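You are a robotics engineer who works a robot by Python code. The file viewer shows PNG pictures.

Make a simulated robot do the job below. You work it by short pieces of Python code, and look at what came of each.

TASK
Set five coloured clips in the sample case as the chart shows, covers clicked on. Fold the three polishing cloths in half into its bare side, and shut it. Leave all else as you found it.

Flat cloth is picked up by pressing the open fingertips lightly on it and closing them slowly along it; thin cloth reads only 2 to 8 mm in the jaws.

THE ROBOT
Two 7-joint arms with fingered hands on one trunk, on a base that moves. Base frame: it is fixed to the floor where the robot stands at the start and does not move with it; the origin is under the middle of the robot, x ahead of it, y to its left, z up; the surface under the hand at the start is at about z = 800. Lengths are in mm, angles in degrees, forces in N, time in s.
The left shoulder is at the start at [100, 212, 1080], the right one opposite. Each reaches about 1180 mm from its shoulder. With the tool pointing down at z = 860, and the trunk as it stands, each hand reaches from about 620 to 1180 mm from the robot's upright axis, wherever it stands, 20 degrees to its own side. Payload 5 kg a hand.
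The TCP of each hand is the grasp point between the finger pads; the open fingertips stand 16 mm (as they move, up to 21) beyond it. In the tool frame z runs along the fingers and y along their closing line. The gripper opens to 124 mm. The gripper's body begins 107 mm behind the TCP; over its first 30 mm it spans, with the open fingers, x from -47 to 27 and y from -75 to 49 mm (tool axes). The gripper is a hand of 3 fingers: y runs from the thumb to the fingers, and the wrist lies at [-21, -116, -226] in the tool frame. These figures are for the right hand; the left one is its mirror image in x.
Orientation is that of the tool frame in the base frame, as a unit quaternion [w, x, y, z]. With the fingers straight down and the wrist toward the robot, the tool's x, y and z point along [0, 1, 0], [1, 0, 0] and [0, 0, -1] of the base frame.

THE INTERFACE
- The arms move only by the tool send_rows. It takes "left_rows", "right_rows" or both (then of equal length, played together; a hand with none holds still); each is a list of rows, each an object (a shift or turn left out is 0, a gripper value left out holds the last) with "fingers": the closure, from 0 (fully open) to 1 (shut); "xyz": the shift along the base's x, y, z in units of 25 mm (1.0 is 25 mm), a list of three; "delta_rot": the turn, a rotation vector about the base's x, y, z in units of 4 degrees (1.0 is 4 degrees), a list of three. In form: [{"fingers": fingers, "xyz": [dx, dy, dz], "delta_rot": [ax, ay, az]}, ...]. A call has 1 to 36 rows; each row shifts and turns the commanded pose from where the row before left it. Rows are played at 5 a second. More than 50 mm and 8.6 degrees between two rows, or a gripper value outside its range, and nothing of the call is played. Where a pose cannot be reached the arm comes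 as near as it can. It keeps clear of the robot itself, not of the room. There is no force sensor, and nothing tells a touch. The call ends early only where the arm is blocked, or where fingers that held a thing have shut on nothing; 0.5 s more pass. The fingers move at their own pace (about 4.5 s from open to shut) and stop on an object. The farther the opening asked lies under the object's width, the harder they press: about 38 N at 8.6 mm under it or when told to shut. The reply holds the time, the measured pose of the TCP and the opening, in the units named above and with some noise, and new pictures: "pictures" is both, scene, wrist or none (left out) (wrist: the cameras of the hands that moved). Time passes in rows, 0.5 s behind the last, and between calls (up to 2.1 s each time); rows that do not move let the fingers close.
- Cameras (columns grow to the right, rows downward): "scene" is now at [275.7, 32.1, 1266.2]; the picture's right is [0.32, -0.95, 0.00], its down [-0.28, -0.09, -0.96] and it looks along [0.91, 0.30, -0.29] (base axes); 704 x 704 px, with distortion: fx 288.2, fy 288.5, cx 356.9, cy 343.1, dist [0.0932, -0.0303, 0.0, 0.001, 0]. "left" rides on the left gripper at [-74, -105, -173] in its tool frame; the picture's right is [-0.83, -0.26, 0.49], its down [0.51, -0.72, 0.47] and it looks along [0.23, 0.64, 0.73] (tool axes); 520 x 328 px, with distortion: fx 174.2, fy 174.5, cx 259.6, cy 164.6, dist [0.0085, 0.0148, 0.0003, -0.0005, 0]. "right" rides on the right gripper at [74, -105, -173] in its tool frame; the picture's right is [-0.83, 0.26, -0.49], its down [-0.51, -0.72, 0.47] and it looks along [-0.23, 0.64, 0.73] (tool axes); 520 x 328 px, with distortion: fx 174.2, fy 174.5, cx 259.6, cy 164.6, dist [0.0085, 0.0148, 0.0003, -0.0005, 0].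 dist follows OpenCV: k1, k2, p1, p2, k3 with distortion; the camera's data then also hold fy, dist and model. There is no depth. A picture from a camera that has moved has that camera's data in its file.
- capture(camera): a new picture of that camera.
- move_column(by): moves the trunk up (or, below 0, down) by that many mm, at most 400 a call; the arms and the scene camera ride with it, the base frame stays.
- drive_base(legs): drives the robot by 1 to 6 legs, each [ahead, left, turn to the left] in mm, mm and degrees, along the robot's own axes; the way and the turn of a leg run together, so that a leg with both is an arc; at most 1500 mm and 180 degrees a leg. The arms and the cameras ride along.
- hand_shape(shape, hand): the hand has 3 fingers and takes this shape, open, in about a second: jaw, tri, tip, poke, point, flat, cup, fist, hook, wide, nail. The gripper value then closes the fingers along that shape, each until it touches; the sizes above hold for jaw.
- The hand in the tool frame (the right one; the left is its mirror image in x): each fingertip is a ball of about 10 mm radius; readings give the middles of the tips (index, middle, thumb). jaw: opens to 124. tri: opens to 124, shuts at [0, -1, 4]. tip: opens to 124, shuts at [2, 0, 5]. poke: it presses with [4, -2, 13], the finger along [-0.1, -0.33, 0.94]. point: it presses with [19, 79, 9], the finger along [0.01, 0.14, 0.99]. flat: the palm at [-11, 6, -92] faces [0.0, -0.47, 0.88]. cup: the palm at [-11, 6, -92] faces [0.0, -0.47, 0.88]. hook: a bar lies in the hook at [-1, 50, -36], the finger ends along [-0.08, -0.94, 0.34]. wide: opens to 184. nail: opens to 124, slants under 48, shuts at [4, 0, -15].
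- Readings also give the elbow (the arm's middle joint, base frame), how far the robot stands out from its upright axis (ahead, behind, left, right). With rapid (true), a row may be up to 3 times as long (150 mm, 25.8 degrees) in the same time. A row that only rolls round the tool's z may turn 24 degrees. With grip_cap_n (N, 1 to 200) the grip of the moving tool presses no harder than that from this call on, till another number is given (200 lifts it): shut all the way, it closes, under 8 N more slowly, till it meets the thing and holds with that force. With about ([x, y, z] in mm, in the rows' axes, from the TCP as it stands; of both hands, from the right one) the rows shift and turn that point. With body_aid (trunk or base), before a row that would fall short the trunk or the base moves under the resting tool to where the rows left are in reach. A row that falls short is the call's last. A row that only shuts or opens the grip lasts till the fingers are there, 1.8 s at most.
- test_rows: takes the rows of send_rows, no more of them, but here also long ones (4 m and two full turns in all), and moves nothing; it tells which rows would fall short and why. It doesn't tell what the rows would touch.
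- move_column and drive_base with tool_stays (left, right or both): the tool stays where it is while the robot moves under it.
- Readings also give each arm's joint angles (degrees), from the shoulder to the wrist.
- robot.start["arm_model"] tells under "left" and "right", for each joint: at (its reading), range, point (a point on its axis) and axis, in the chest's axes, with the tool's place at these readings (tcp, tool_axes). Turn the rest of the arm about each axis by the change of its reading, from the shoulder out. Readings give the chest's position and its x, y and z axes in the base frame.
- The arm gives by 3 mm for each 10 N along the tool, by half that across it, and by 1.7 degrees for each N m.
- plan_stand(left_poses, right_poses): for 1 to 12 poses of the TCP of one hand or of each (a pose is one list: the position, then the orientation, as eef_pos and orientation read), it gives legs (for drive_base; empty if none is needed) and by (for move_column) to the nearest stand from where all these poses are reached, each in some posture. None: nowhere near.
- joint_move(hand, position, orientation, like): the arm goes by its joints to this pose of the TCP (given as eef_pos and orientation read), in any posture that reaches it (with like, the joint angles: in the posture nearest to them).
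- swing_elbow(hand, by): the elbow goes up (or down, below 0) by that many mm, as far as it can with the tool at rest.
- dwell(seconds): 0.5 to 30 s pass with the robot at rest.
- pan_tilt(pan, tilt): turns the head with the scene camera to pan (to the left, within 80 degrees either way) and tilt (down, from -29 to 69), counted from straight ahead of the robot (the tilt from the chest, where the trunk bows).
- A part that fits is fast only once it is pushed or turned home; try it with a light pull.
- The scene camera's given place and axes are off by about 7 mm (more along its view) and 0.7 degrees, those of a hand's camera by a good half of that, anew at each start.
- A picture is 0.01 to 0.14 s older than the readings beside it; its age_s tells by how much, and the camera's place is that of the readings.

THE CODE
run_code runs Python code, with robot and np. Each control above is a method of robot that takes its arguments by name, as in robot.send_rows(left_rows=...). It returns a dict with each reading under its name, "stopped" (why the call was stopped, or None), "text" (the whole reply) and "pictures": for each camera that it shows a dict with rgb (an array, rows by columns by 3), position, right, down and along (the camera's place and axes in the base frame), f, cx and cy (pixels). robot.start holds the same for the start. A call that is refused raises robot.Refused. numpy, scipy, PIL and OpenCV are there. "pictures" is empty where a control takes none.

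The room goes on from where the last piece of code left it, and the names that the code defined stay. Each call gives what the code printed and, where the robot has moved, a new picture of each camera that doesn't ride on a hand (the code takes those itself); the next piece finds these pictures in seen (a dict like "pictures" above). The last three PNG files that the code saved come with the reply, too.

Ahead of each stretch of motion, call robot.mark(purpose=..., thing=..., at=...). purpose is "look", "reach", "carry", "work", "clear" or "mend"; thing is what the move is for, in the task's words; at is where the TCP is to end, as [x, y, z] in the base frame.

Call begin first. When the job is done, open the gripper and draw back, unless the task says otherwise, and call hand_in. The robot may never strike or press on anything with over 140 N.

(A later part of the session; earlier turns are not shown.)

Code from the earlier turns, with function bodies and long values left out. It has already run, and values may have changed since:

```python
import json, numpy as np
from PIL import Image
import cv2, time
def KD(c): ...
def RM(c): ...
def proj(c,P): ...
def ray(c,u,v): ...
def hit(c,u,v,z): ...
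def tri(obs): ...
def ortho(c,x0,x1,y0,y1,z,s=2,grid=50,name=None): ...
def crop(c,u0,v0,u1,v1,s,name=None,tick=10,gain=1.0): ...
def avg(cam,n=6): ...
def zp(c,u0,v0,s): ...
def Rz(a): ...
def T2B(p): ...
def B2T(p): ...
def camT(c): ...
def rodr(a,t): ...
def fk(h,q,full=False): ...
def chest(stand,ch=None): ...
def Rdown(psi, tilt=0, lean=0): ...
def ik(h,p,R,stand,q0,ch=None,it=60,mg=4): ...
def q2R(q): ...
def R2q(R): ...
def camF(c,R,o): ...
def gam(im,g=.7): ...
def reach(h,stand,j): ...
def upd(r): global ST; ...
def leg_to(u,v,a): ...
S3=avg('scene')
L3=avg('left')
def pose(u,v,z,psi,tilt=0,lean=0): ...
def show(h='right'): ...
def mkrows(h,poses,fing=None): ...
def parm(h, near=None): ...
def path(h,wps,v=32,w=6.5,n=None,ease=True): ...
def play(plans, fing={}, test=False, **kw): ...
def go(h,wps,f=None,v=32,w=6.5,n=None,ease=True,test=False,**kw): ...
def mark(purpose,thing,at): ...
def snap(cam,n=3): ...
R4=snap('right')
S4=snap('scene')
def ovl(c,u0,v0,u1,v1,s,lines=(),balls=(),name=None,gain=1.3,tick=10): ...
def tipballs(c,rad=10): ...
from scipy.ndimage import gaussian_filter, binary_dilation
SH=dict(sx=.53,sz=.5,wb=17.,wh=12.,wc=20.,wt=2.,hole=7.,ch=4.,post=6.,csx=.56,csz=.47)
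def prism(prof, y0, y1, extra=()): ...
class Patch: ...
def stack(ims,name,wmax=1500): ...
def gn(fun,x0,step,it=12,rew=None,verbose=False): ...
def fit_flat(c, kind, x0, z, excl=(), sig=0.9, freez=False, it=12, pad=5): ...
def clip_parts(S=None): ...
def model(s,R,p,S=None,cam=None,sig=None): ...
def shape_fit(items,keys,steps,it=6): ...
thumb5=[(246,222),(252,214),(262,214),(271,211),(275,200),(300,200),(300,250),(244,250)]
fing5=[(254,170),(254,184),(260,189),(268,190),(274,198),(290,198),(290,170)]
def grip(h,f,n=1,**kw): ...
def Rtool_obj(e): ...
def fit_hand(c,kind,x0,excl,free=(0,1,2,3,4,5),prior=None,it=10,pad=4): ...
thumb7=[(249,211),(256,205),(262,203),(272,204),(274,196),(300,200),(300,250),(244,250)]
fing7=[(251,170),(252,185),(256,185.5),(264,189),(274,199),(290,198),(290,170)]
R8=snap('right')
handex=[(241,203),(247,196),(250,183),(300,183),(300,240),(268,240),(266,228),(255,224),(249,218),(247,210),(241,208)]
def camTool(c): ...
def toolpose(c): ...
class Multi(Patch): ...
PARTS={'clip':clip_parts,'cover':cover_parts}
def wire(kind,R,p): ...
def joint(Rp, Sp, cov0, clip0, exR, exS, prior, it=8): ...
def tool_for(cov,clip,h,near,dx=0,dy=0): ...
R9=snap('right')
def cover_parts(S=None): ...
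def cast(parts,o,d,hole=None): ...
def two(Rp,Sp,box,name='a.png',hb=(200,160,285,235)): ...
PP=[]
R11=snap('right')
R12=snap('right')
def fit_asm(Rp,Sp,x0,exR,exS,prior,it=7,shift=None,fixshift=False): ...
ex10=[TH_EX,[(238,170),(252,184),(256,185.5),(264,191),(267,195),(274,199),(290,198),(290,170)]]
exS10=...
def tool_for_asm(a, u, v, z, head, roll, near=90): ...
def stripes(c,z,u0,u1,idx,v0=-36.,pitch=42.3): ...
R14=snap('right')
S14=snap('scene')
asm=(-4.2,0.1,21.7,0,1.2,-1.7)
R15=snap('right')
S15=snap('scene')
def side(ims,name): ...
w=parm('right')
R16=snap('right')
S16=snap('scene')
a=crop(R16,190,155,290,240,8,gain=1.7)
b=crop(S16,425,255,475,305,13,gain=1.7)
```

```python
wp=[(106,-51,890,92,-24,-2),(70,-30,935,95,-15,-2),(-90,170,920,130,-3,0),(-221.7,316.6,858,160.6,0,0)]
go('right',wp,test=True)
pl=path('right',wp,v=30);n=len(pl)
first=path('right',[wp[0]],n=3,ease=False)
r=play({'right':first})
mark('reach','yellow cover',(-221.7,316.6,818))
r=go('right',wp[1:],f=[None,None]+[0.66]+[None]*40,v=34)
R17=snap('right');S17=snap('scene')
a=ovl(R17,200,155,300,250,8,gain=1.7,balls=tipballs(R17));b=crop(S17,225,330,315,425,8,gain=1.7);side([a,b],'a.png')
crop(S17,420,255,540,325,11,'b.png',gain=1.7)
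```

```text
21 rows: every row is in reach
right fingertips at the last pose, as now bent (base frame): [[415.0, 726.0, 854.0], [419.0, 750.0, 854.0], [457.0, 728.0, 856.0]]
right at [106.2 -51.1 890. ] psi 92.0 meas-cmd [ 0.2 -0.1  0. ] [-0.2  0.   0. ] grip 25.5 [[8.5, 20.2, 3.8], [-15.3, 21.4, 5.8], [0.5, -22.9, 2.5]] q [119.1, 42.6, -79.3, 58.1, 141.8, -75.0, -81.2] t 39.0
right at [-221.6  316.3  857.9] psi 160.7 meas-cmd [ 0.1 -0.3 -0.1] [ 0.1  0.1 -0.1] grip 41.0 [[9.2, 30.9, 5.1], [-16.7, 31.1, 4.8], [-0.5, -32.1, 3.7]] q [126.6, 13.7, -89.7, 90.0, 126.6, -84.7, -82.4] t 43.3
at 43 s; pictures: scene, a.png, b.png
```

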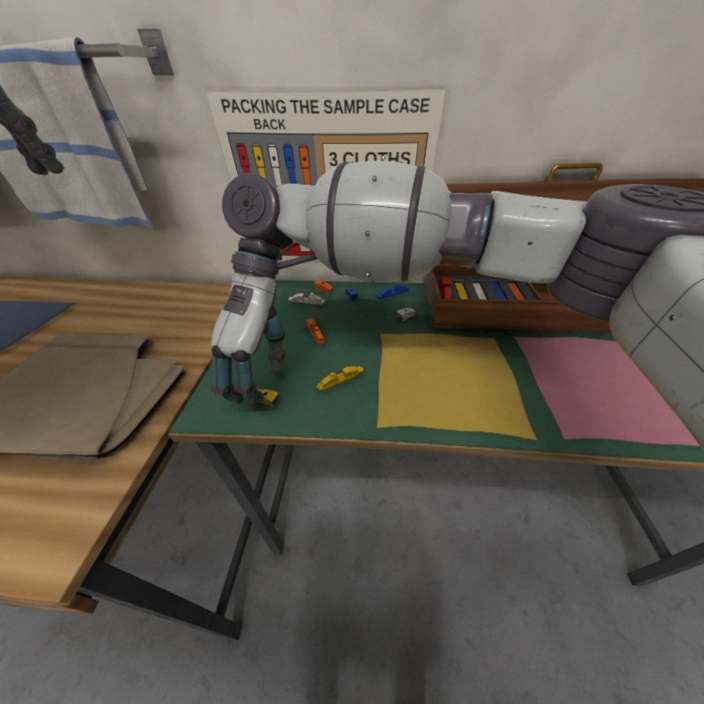

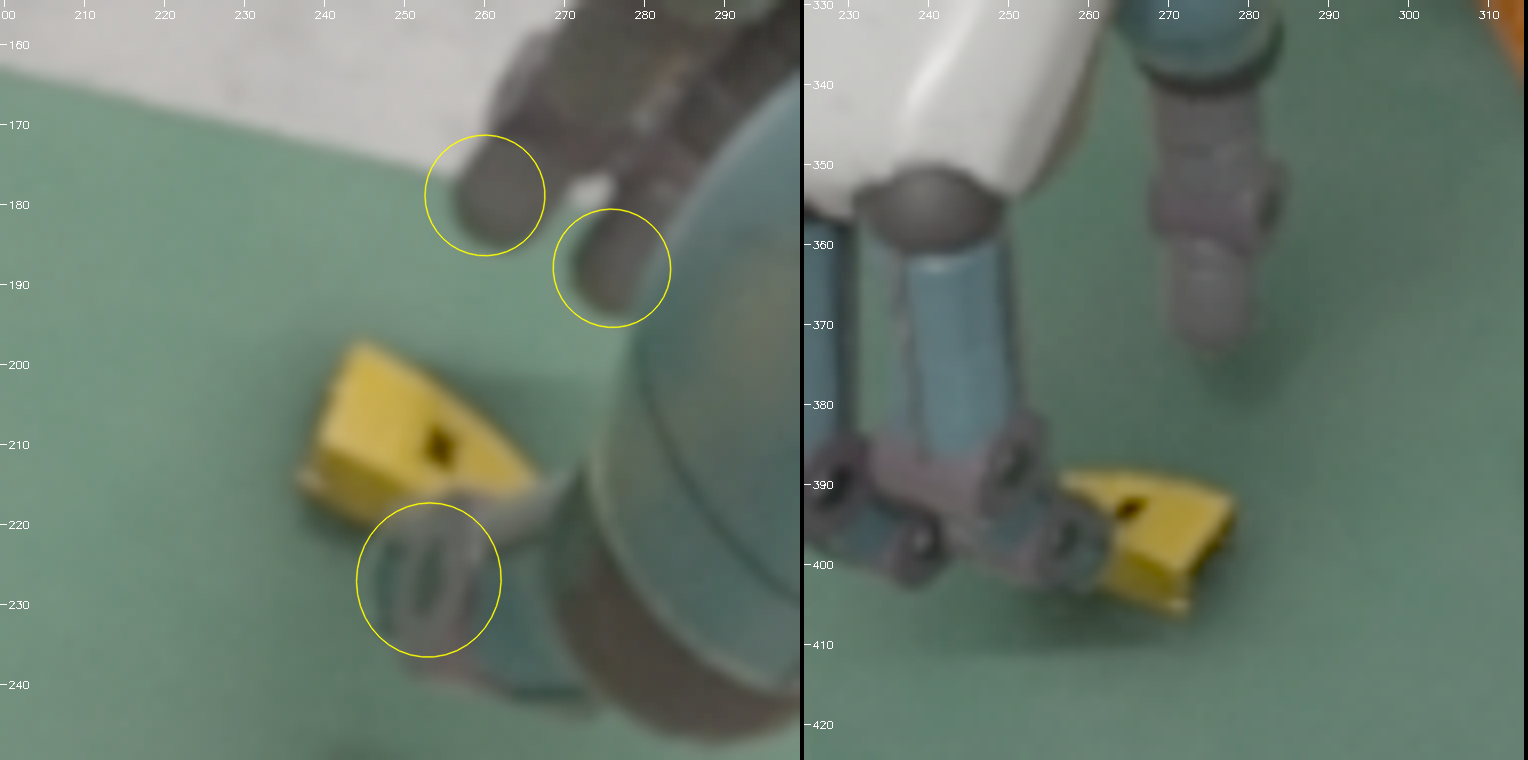

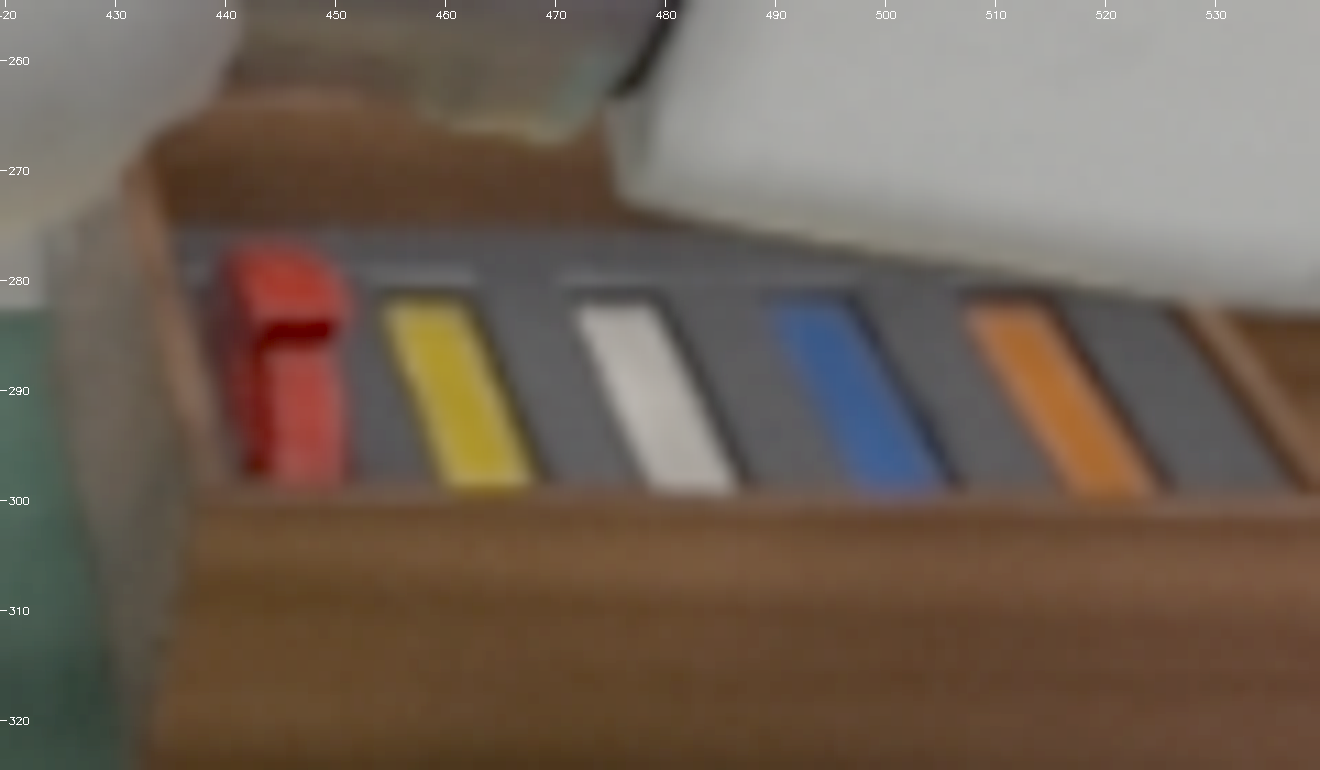

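```python
def shifted(c,s): return dict(c,position=c['position']+s[0]*c['right']+s[1]*c['down'])
for z in(798,801,804):
    b=fit_flat(camT(R17),'cover',(-221,320,71),z,excl=[thumb5],it=5);print(b[0].round(1),round(b[1],2))
for s in((3,-6),(3,-8)):
    p,e=tri([(shifted(S17,s),265.2,393.1),(R17,254.5,210.3)]);print(B2T(p).round(1),e)
tp,tR=toolpose(R17)
a=ovl(shifted(S17,(3,-7)),215,335,295,415,12,balls=[(tp+tR@t,9) for t in R17['tips']],gain=1.7)
a2=ovl(shifted(S4,(3,-7)),215,295,275,365,12,balls=[(toolpose(R4)[0]+toolpose(R4)[1]@t,9) for t in R4['tips']],gain=1.7)
side([a,a2],'a.png');stack([b[3].view(8)],'b.png')
```

```text
[-222.6  328.6   70.9  798. ] 3.01
[-221.6  327.    70.7  801. ] 3.07
[-220.5  325.4   70.4  804. ] 3.23
[-222.4  323.8  817.5] [[-1.9, -0.8], [-2.6, -0.2]]
[-221.7  323.2  819.6] [[-1.7, -0.7], [-2.3, -0.1]]
at 43 s; pictures: a.png, b.png
```

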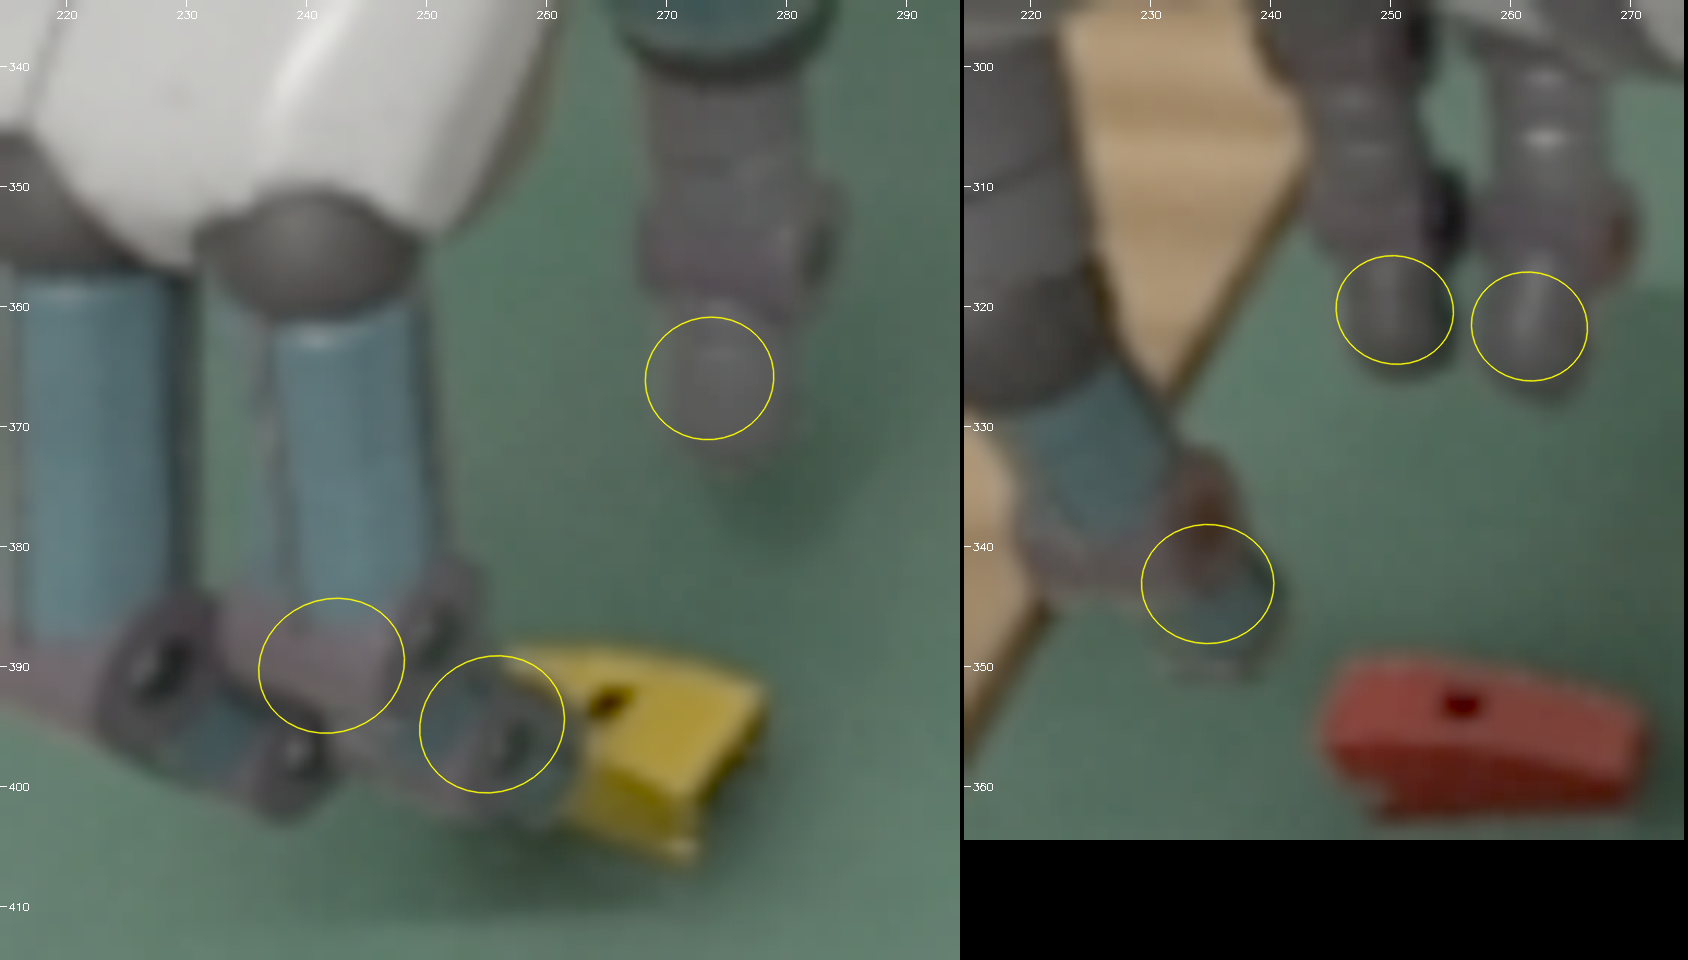

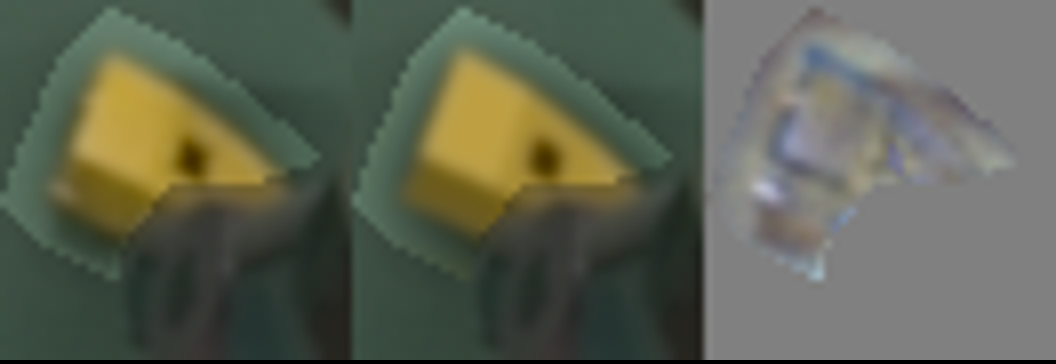

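```python
r=go('right',[(-222.5,322.7,836,162,0,0),(-222.5,322.7,818.3,162,0,0)],n=5)
R18a=snap('right')
r=grip('right',1.0,grip_cap_n=25)
R18=snap('right');S18=snap('scene')
side([ovl(R18a,220,160,300,250,7,gain=1.6),ovl(R18,220,160,300,250,7,gain=1.6),crop(S18,235,355,300,425,8,gain=1.7)],'a.png')
```

```text
right at [-222.8  322.4  817.4] psi 161.9 meas-cmd [-0.3 -0.3 -0.9] [0.1 0.1 0.1] grip 41.0 [[9.2, 30.9, 5.1], [-16.7, 31.1, 4.8], [-0.5, -32.1, 3.7]] q [124.2, 12.7, -91.5, 89.0, 124.6, -83.6, -84.6] t 44.7
right at [-222.8  322.2  817.8] psi 161.9 meas-cmd [-0.3 -0.5 -0.5] [0.1 0.1 0.1] grip 11.0 [[7.1, 12.3, 4.4], [-15.9, 13.5, 4.7], [0.2, -20.7, 2.5]] q [124.2, 12.7, -91.5, 89.0, 124.6, -83.6, -84.6] t 46.6
at 47 s; pictures: scene, a.png
```

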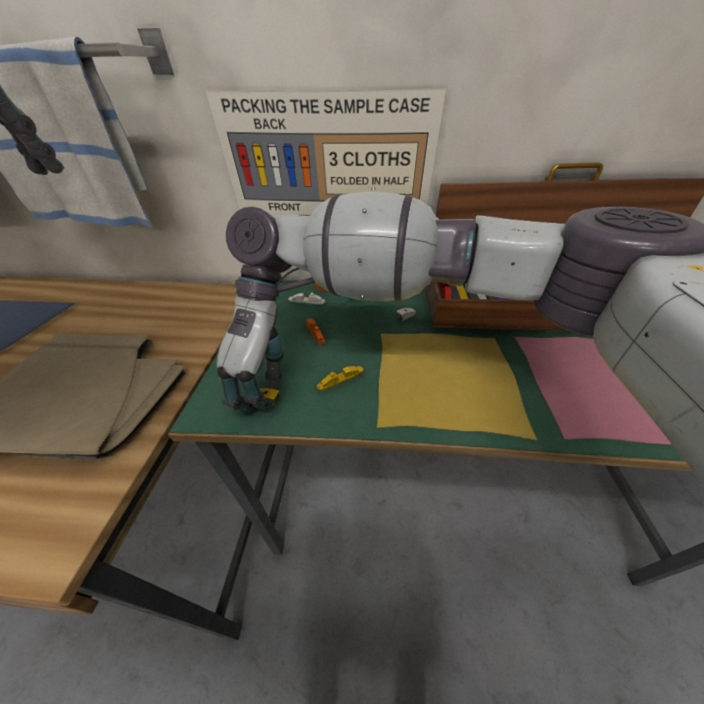

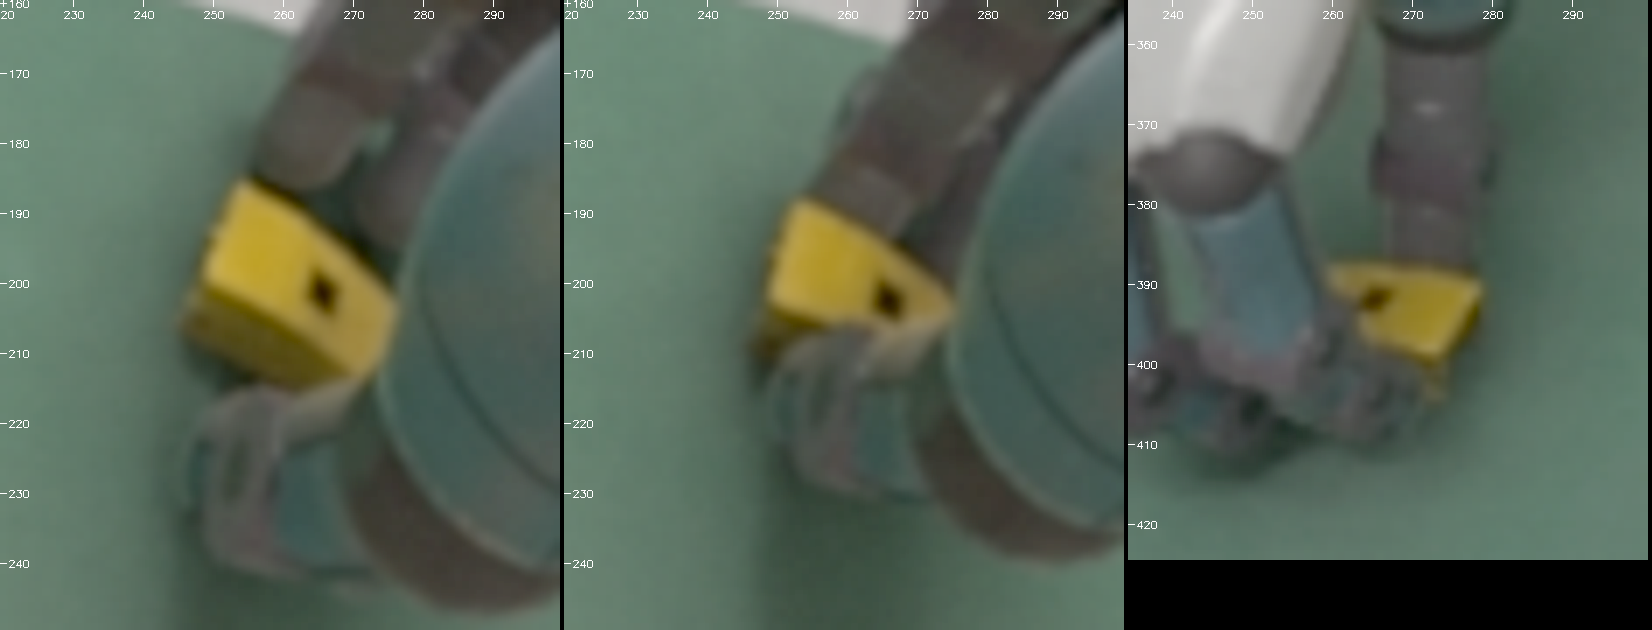

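```python
cov=(-3,-0.5,16.3,0,1.5,-2.5)
w=tool_for(cov,(-175,215,801.5,124.7),35,215);print(w.round(1))
wp=[(-221,318,845,166,0,0),(-200,265,866,192,0,-1),w]
go('right',wp,test=True)
mark('carry','yellow cover',(w[0],w[1],824))
r=go('right',wp)
R19=snap('right');S19=snap('scene')
side([ovl(R19,195,160,290,240,9,gain=1.6),crop(S19,300,345,380,415,9,gain=1.7)],'a.png')
```

```text
[-1.733e+02  2.120e+02  8.527e+02  2.172e+02  1.000e-01 -1.500e+00]
11 rows: every row is in reach
right fingertips at the last pose, as now bent (base frame): [[502.0, 624.0, 847.0], [483.0, 638.0, 848.0], [517.0, 653.0, 849.0]]
right at [-173.5  212.   851.7] psi -142.8 meas-cmd [-0.2  0.1 -1. ] [-0.1  0.2  0. ] grip 11.0 [[7.9, 13.4, 5.7], [-15.9, 13.5, 4.7], [0.2, -20.7, 2.5]] q [136.3, 12.6, -103.4, 87.9, 125.0, -107.1, -139.2] t 49.2
at 49 s; pictures: scene, a.png
```

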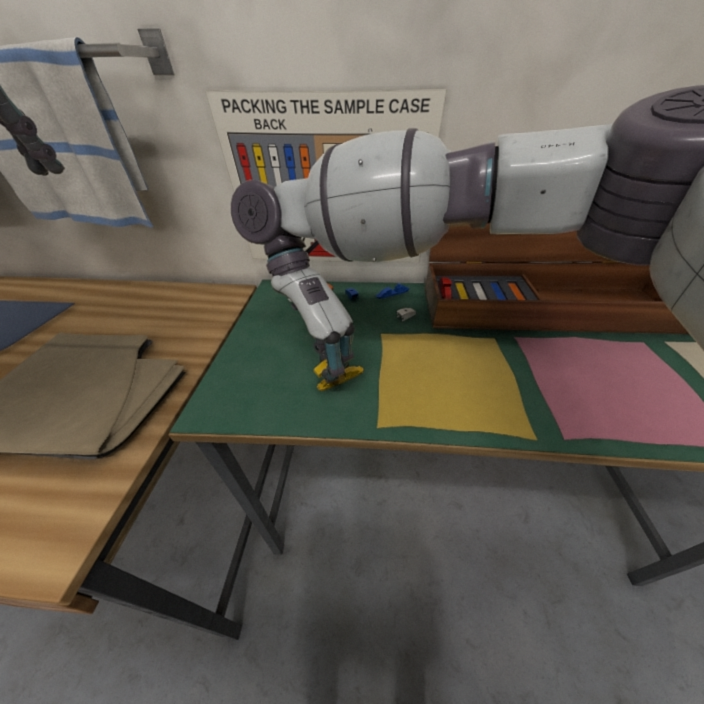

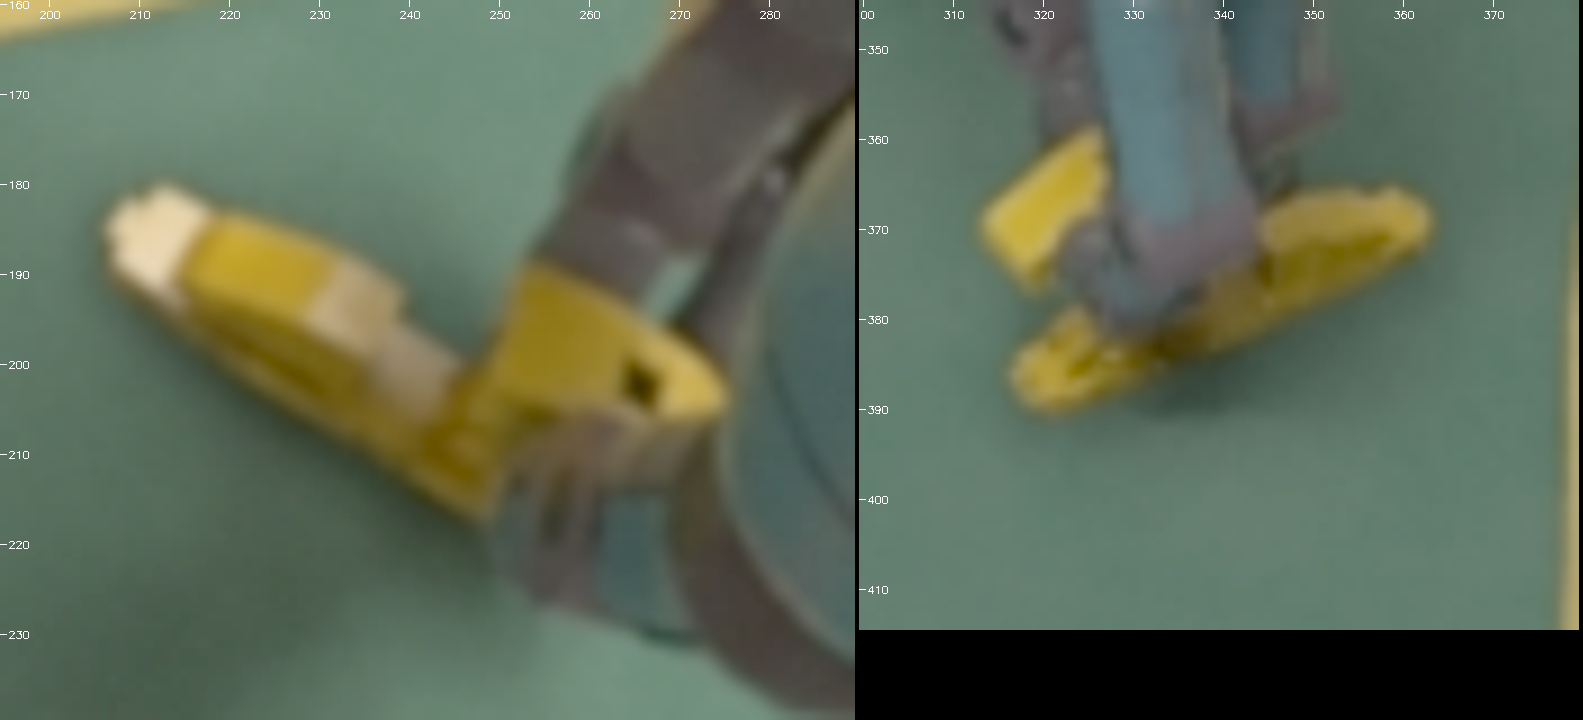

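```python
SH.update(f0=-56.6,f1=-52.9,fz1=11.5,f2=-36.5,fz2=19.,f3=-25.9,fz3=19.3,r0=-11.3,r1=-8.7,rz1=18.8,r2=3.3,rz2=19.5,r3=21.6,rz3=12.,Lt=-69.,wt_=7.,L0=-64.5,we=13.,whr=13.4,wbb=17.)
def clip_parts(S=None):
    S=S or SH;a,b=S['L0'],S['L1'];tb=S['tb'];base=[(a,tb),(a+3,0),(b-4.2,0),(b,tb)];ex=[]
    pl=[(a,S['we']/2),(a+14,S['wb']/2),((a+b)/2,max(S['wm'],S['wb']+.01)/2),(b-6,S['wbb']/2),(b,S['we']/2-1)]
    for (x0,y0),(x1,y1) in zip(pl,pl[1:]):
        n=np.array([-(y1-y0),x1-x0]);n/=np.linalg.norm(n)
        for sy in(1,-1): ex.append([n[0],sy*n[1],0,n@[x0,y0]])
    h=S['wh']/2;hr=S['whr']/2;p=S['post']/2;w=S['wm']/2+.5;t=S['wt_']/2
    return [prism(base,-w,w,ex),prism([(S['f0'],5),(S['f1'],S['fz1']),(S['f2'],S['fz2']),(S['f3'],S['fz3']),(S['f3']+1,5)],-h,h),
        prism([(S['r0'],5),(S['r1'],S['rz1']),(S['r2'],S['rz2']),(S['r3'],S['rz3']),(S['r3']+2,5)],-hr,hr),prism([(-p,17),(-p,S['hp']),(p,S['hp']),(p,17)],-p,p),
        prism([(S['Lt'],tb-.01),(S['Lt']+2,2),(a+3,2),(a+3,tb-.01)],-t,t)]
PARTS['clip']=clip_parts
items=[(R11,'clip',(-42,259,-150.5),801.5,()),(R9,'clip',(-42,259,-150.5),801.5,()),(R8,'clip',(-42,259,-150.5),801.5,()),(S3,'clip',(-179.3,210.7,124.7),792.5,()),(R12,'clip',(-40,258,-150.5),801.5,()),(L3,'clip',(-41,260,-150),792.5,()),(R19,'clip',(-175,215,124.7),801.5,[[(241,203),(247,196),(250,183),(300,183),(300,240),(250,240),(248,218),(243,210)]]),(R8,'clip',(-75.7,152.5,-166),801.5,[handex])]
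t0=time.time()
pts,X=shape_fit(items,['wh','whr','post','wm','wb','we','L0','Lt','L1','tb','hp','f1','fz1','f2','fz2','f3','fz3','r1','r3','rz3'],[.4]*20,it=6)
stack([p.view(4) for p in pts],'b.png');print(time.time()-t0)
```

```text
3.888857185946817 {'wh': np.float64(13.98), 'whr': np.float64(11.07), 'post': np.float64(5.23), 'wm': np.float64(19.76), 'wb': np.float64(16.52), 'we': np.float64(14.67), 'L0': np.float64(-63.76), 'Lt': np.float64(-66.3), 'L1': np.float64(32.54), 'tb': np.float64(5.24), 'hp': np.float64(26.71), 'f1': np.float64(-51.97), 'fz1': np.float64(11.68), 'f2': np.float64(-35.68), 'fz2': np.float64(18.58), 'f3': np.float64(-25.38), 'fz3': np.float64(18.71), 'r1': np.float64(-7.92), 'r3': np.float64(21.95), 'rz3': np.float64(11.85)}
[ -45.   259.7 -151.1  801.5]
[ -44.9  259.2 -151.3  801.5]
[ -45.3  259.7 -151.2  801.5]
[-178.7  210.3  124.5  792.5]
[ -36.9  254.5 -150.8  801.5]
[ -40.5  260.3 -150.6  792.5]
[-179.6  212.   124.   801.5]
[ -74.6  152.9 -165.1  801.5]
174.05611896514893
at 49 s; pictures: b.png
```

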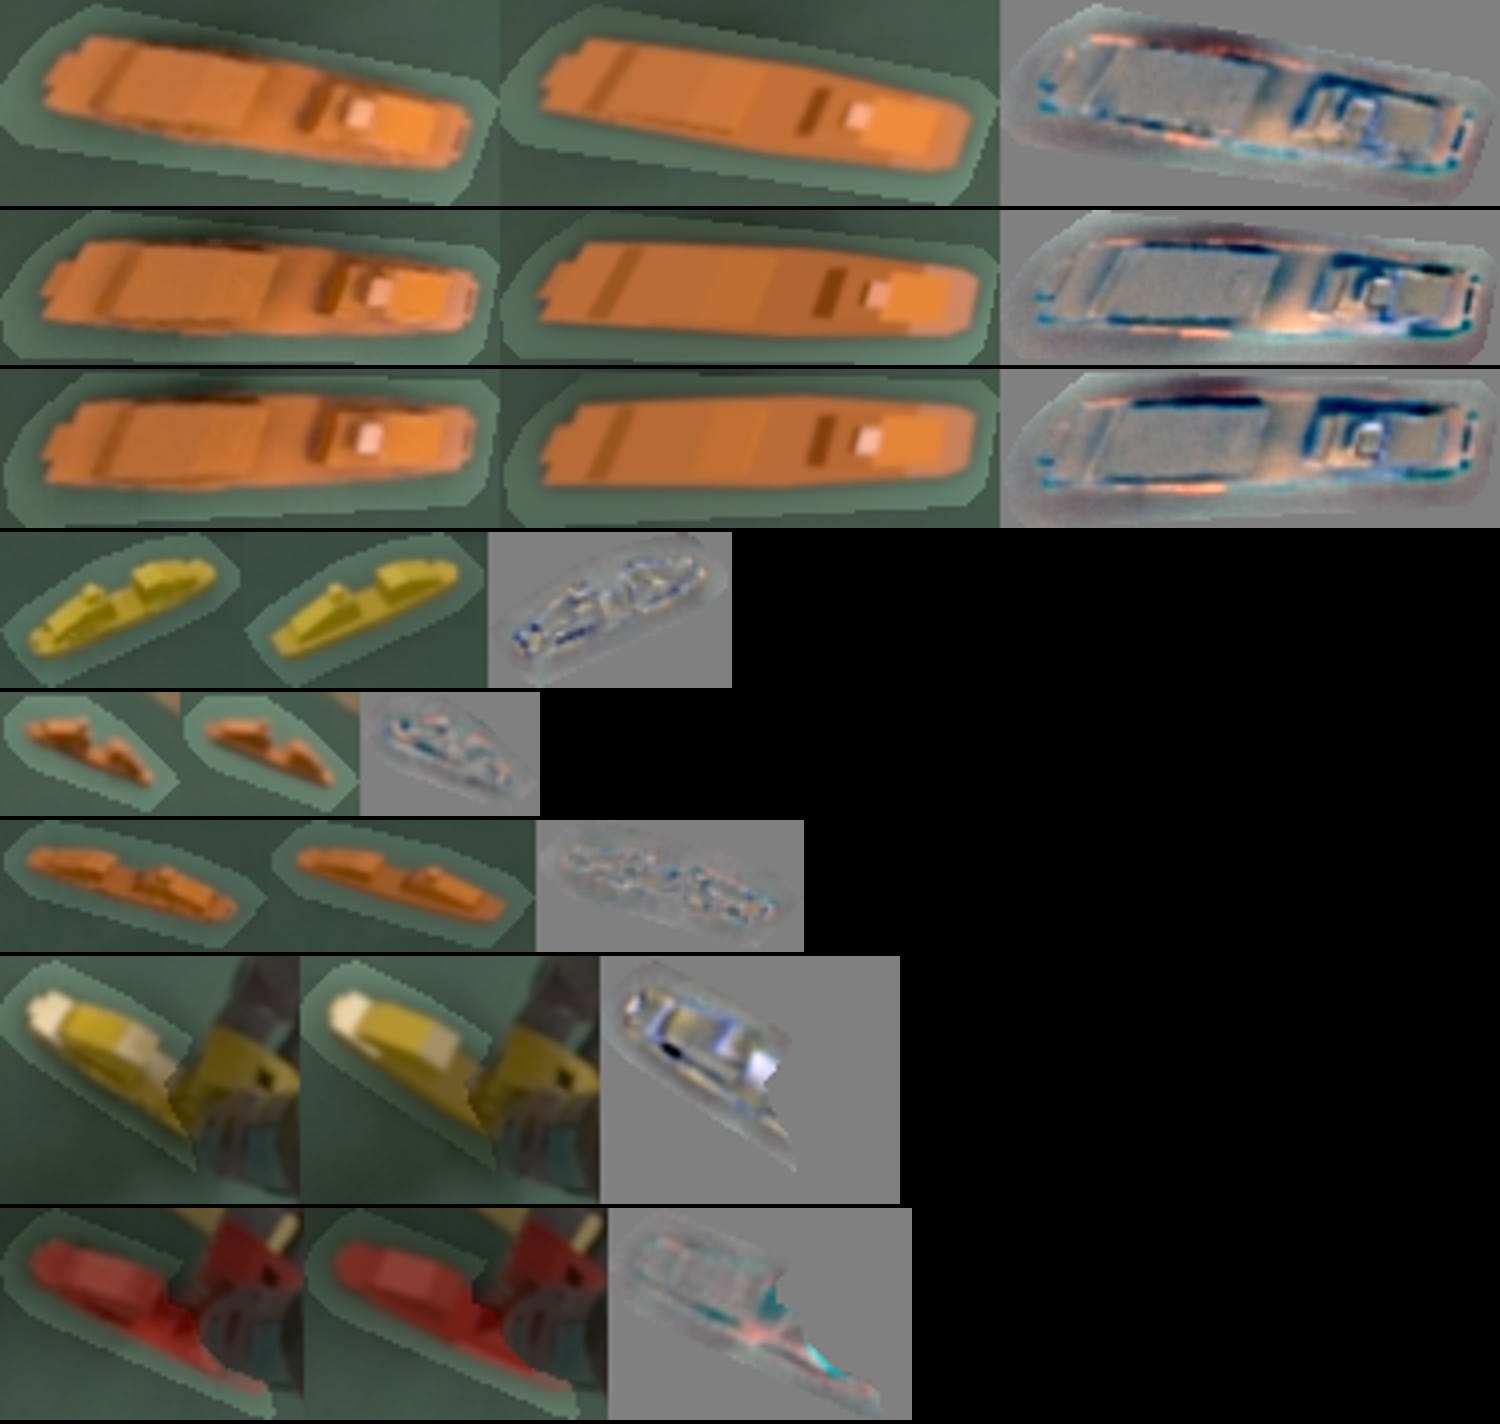

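```python
SHIFT=[4,-6.5]
x,a,b=joint(PP[0][0],PP[0][1],(-3.5,0.5,16,0,2,-1.5),(-75,153,802,-166),ex10,exS10,{2:(16,.5),3:(0,4),4:(2,5),5:(0,3)})
exR19=[[(249,211),(256,206),(262,204),(272,206),(276,198),(300,200),(300,250),(250,240),(248,216)],[(238,170),(251,186),(256,187),(264,192),(267,196),(274,199),(290,198),(290,170)]]
exS19=[[(315,345),(321,360),(326,357),(328,366),(321,371),(321,378),(327,382),(333,383),(338,379),(345,374),(344,367),(350,363),(355,345)]]
SHIFT=[2,-6.5]
x19,a,b=joint(R19,S19,(-3,-0.5,16.3,0,1.5,-2.5),(-179.6,212,801.5,124),exR19,exS19,{2:(16.3,.5),3:(0,4),4:(2,5),5:(-1,3)})
stack([a.view(7),b.view(8)],'a.png')
```

```text
cover in tool [-2.9  0.3 15.9 -0.7  2.9 -0.6] clip [ -76.3  154.   802.3 -167.2] scene shift [ 4.  -6.4] rms 2.29 sd [0.2 0.2 0.2 0.6 0.5 0.4 0.1 0.2 0.3 0.2 0.2 0.3]
cover in clip axes [-0.3 -0.   7.2] [-0.9  0.5  1.9] hole [-0.2  0.2 24.2]
cover in tool [-4.5 -1.5 17.8 -4.4 -1.3  5.2] clip [-180.5  211.3  799.8  124.3] scene shift [-1.6 -3.8] rms 4.10 sd [0.2 0.2 0.2 0.9 0.5 0.6 0.1 0.1 0.2 0.1 0.1 0.2]
cover in clip axes [ 2.7 -8.  34. ] [-4.5 -2.7  8.1] hole [ 1.7 -6.7 50.9]
at 49 s; pictures: a.png
```

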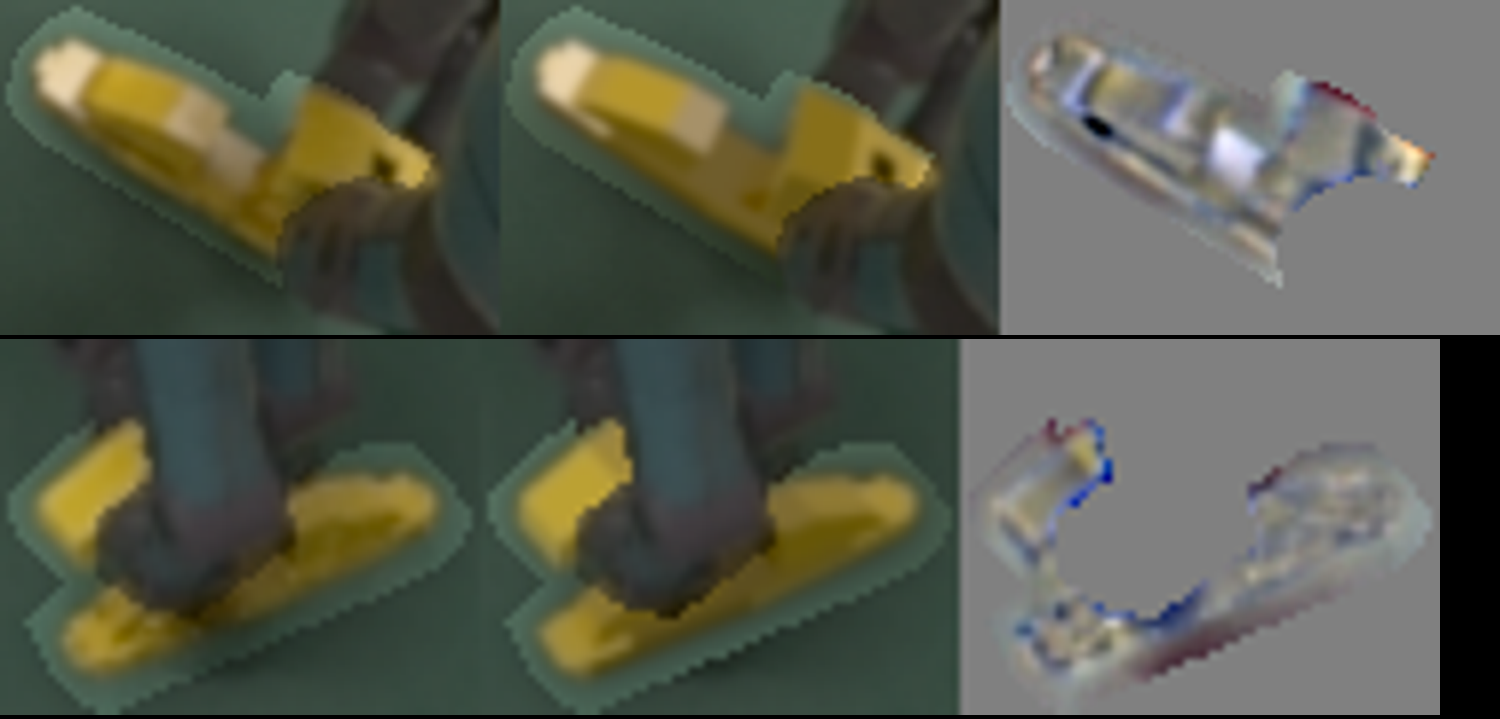

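```python
cov=(-3.4,-1.3,16.3,-1,1,1);clp=(-179.7,211.9,801.5,124.2)
w=tool_for(cov,clp,22,215);w0=tool_for(cov,clp,30,215);print(w.round(1))
r=go('right',[w0,w],v=10)
R20=snap('right');S20=snap('scene')
side([ovl(R20,195,160,290,240,9,gain=1.6),crop(S20,300,345,380,415,9,gain=1.7)],'b.png')
```

```text
[-178.5  208.3  839.8  213.2   -1.    -1. ]
right at [-178.6  207.8  838.7] psi -146.8 meas-cmd [-0.  -0.4 -1.1] [ 0.1 -0.  -0. ] grip 11.0 [[8.5, 12.2, 5.2], [-15.9, 13.5, 4.7], [-0.9, -20.1, 3.1]] q [135.1, 13.2, -103.6, 88.2, 125.7, -106.0, -135.7] t 50.2
at 50 s; pictures: scene, b.png
```

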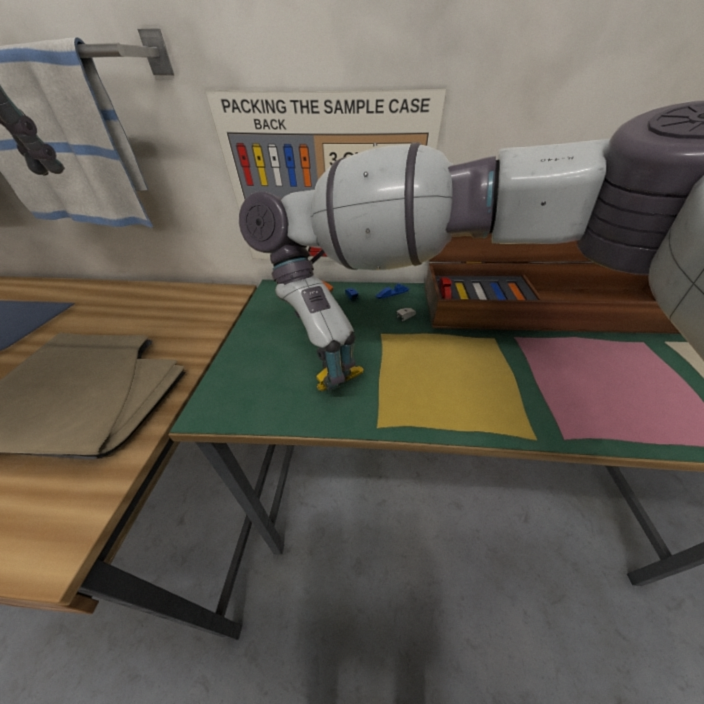

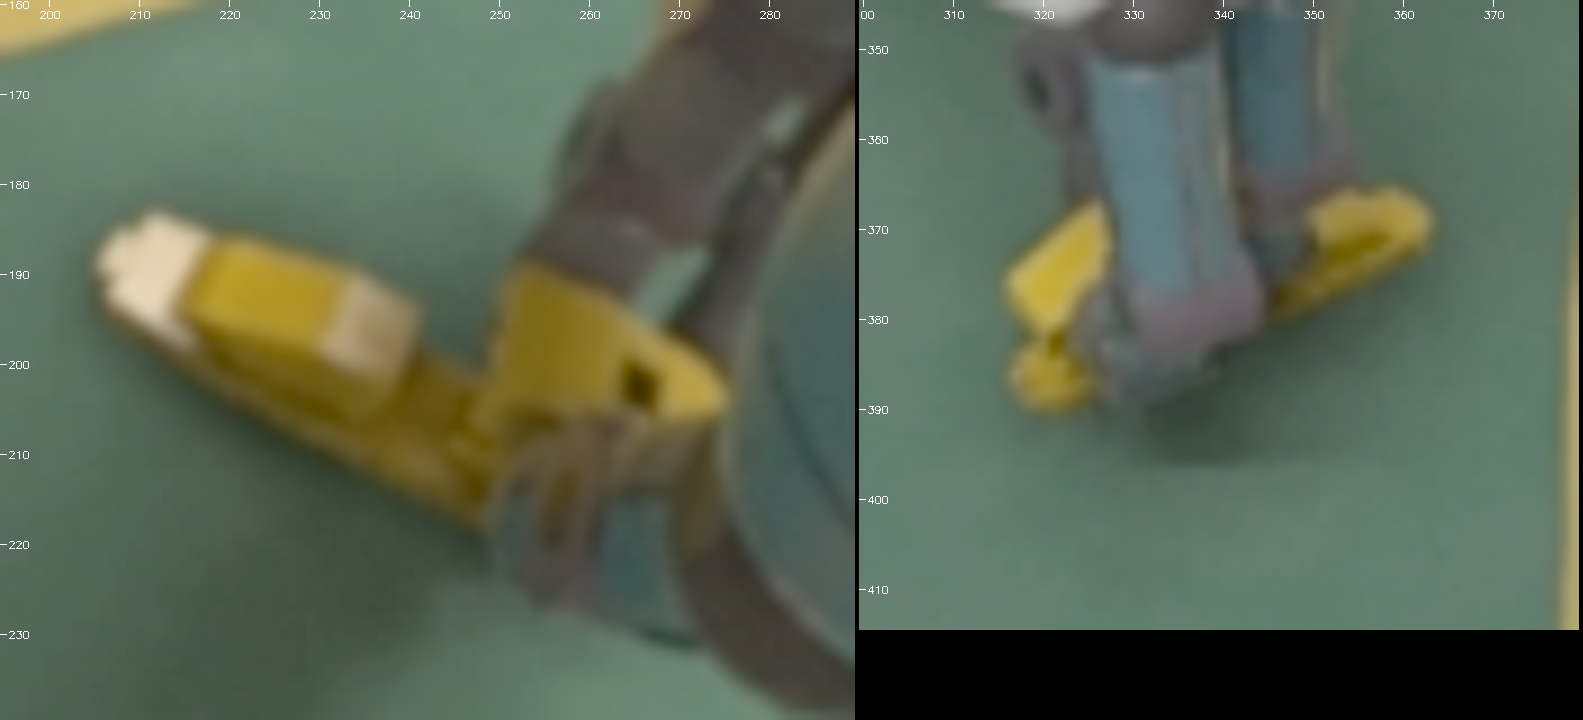

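```python
_oldinit=Multi.__init__
BGP={'right':[],'scene':[]}
def _init(s,c,objs,**kw):
    _oldinit(s,c,objs,**kw)
    for poly in BGP.get(c['cam'],[]):
        m=np.zeros((s.h*4,s.w*4),np.uint8);cv2.fillPoly(m,[((np.array(poly)-[s.u0-.5,s.v0-.5])*4).round().astype(np.int32)],1)
        s.B.append(gaussian_filter(m.reshape(s.h,4,s.w,4).mean((1,3)),1.))
Multi.__init__=_init
BGP['right']=[[(251,192),(252.5,186),(255,180),(268,184),(265,192),(262,197)],[(268,199),(272,192),(280,190),(280,210),(270,206)]]
exR20=[[(249,211),(255,206),(262,204.5),(272,206.5),(276,204),(300,200),(300,250),(250,240),(248,216)]]
exS20=[[(315,345),(322,366),(326,365),(328,374),(324,378),(323,383),(326,390),(333,392),(340,386),(346,378),(350,373),(349,367),(355,364),(355,345)]]
SHIFT=[-1.5,-4.5]
x20,a,b=joint(R20,S20,(-3.4,-1.3,16.3,0,1,2),(-179.6,212,801.5,124),exR20,exS20,{2:(16.3,.3),3:(0,3),4:(1,3),5:(2,3)})
stack([a.view(7),b.view(8)],'a.png')
xb=fit_hand(R18,'cover',(-3.4,-1.3,16.3,0,1,2),[thumb7,fing7],free=(0,1,3,4,5));print(xb[0].round(1),xb[1],xb[2].round(2))
xb=fit_hand(R18a,'cover',(-3.4,1,16,0,0,2),[thumb5,fing5],free=(0,1,3,4,5));print(xb[0].round(1),xb[1],xb[2].round(2))
```

```text
cover in tool [-3.6 -0.7 17.9 -1.4  0.9  7.6] clip [-180.8  211.3  798.8  124. ] scene shift [-1.6 -3. ] rms 4.03 sd [0.2 0.2 0.2 0.8 0.5 0.5 0.1 0.1 0.2 0.1 0.2 0.3]
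cover in clip axes [ 1.  -0.8 22. ] [-0.7 -0.3  7. ] hole [ 0.9 -0.6 39. ]
[-3.9 -1.9 16.3 -2.   0.4  4.5] 3.4160873757376327 [0.22 0.16 0.56 0.6  0.51]
[-3.3  0.1 16.  -0.2 -0.2 -0.6] 3.40709302759103 [0.14 0.1  0.3  0.37 0.28]
at 50 s; pictures: a.png
```

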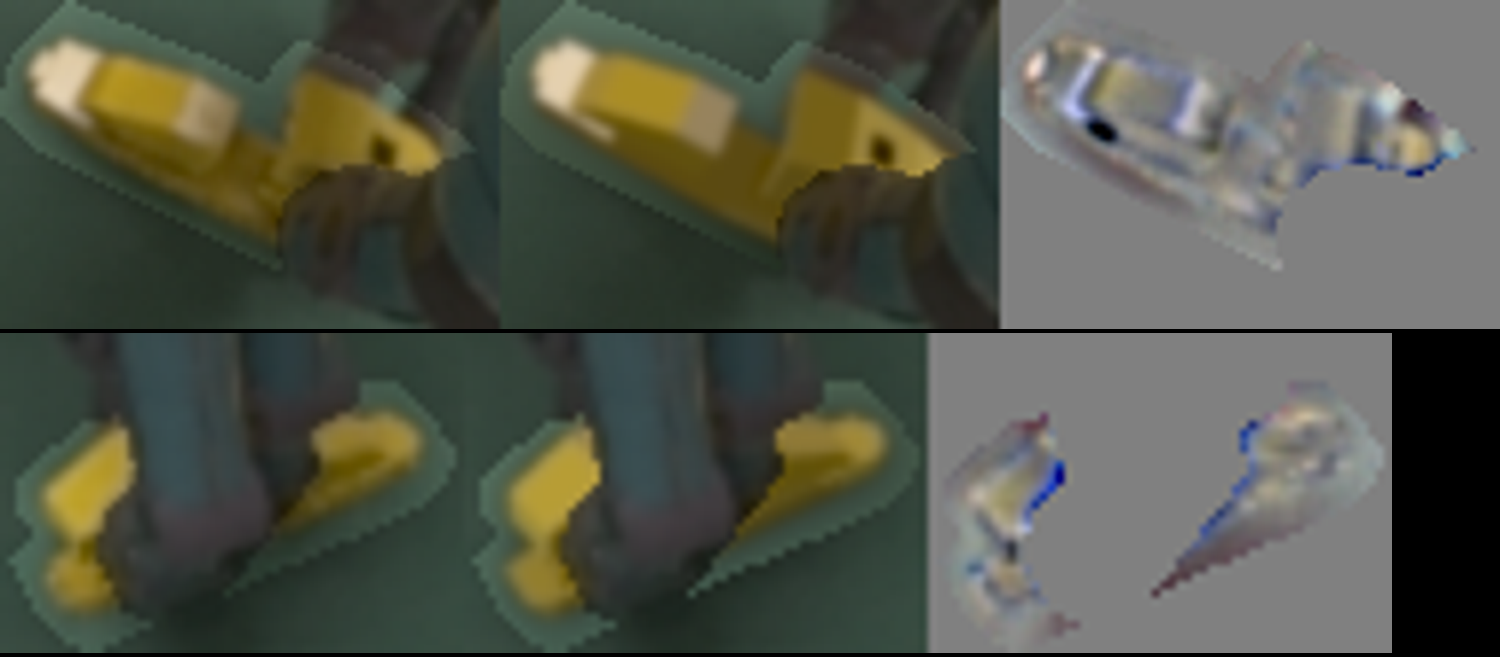

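```python
cov=(-3.6,-0.7,17.9,-1,1,5.3);clp=(-180.7,211.4,798.8,124)
w0=tool_for(cov,clp,21,215);w=tool_for(cov,clp,10,215);print(w.round(1))
mark('work','yellow cover',(w[0],w[1],824))
r=play({'right':np.array([w0,(2*w0+w)/3,(w0+2*w)/3,w])})
R21=snap('right');S21=snap('scene')
side([ovl(R21,195,160,290,240,9,gain=1.6),crop(S21,300,345,380,415,9,gain=1.7)],'b.png')
```

```text
[-179.2  207.8  826.7  208.7   -1.1   -0.9]
right at [-179.2  207.4  826.1] psi -151.3 meas-cmd [-0.  -0.5 -0.6] [ 0.1 -0.  -0. ] grip 11.0 [[10.0, 11.6, 5.0], [-15.9, 13.5, 4.7], [-0.9, -20.1, 3.1]] q [134.5, 13.8, -104.3, 88.0, 126.6, -103.5, -132.6] t 51.3
at 51 s; pictures: scene, b.png
```

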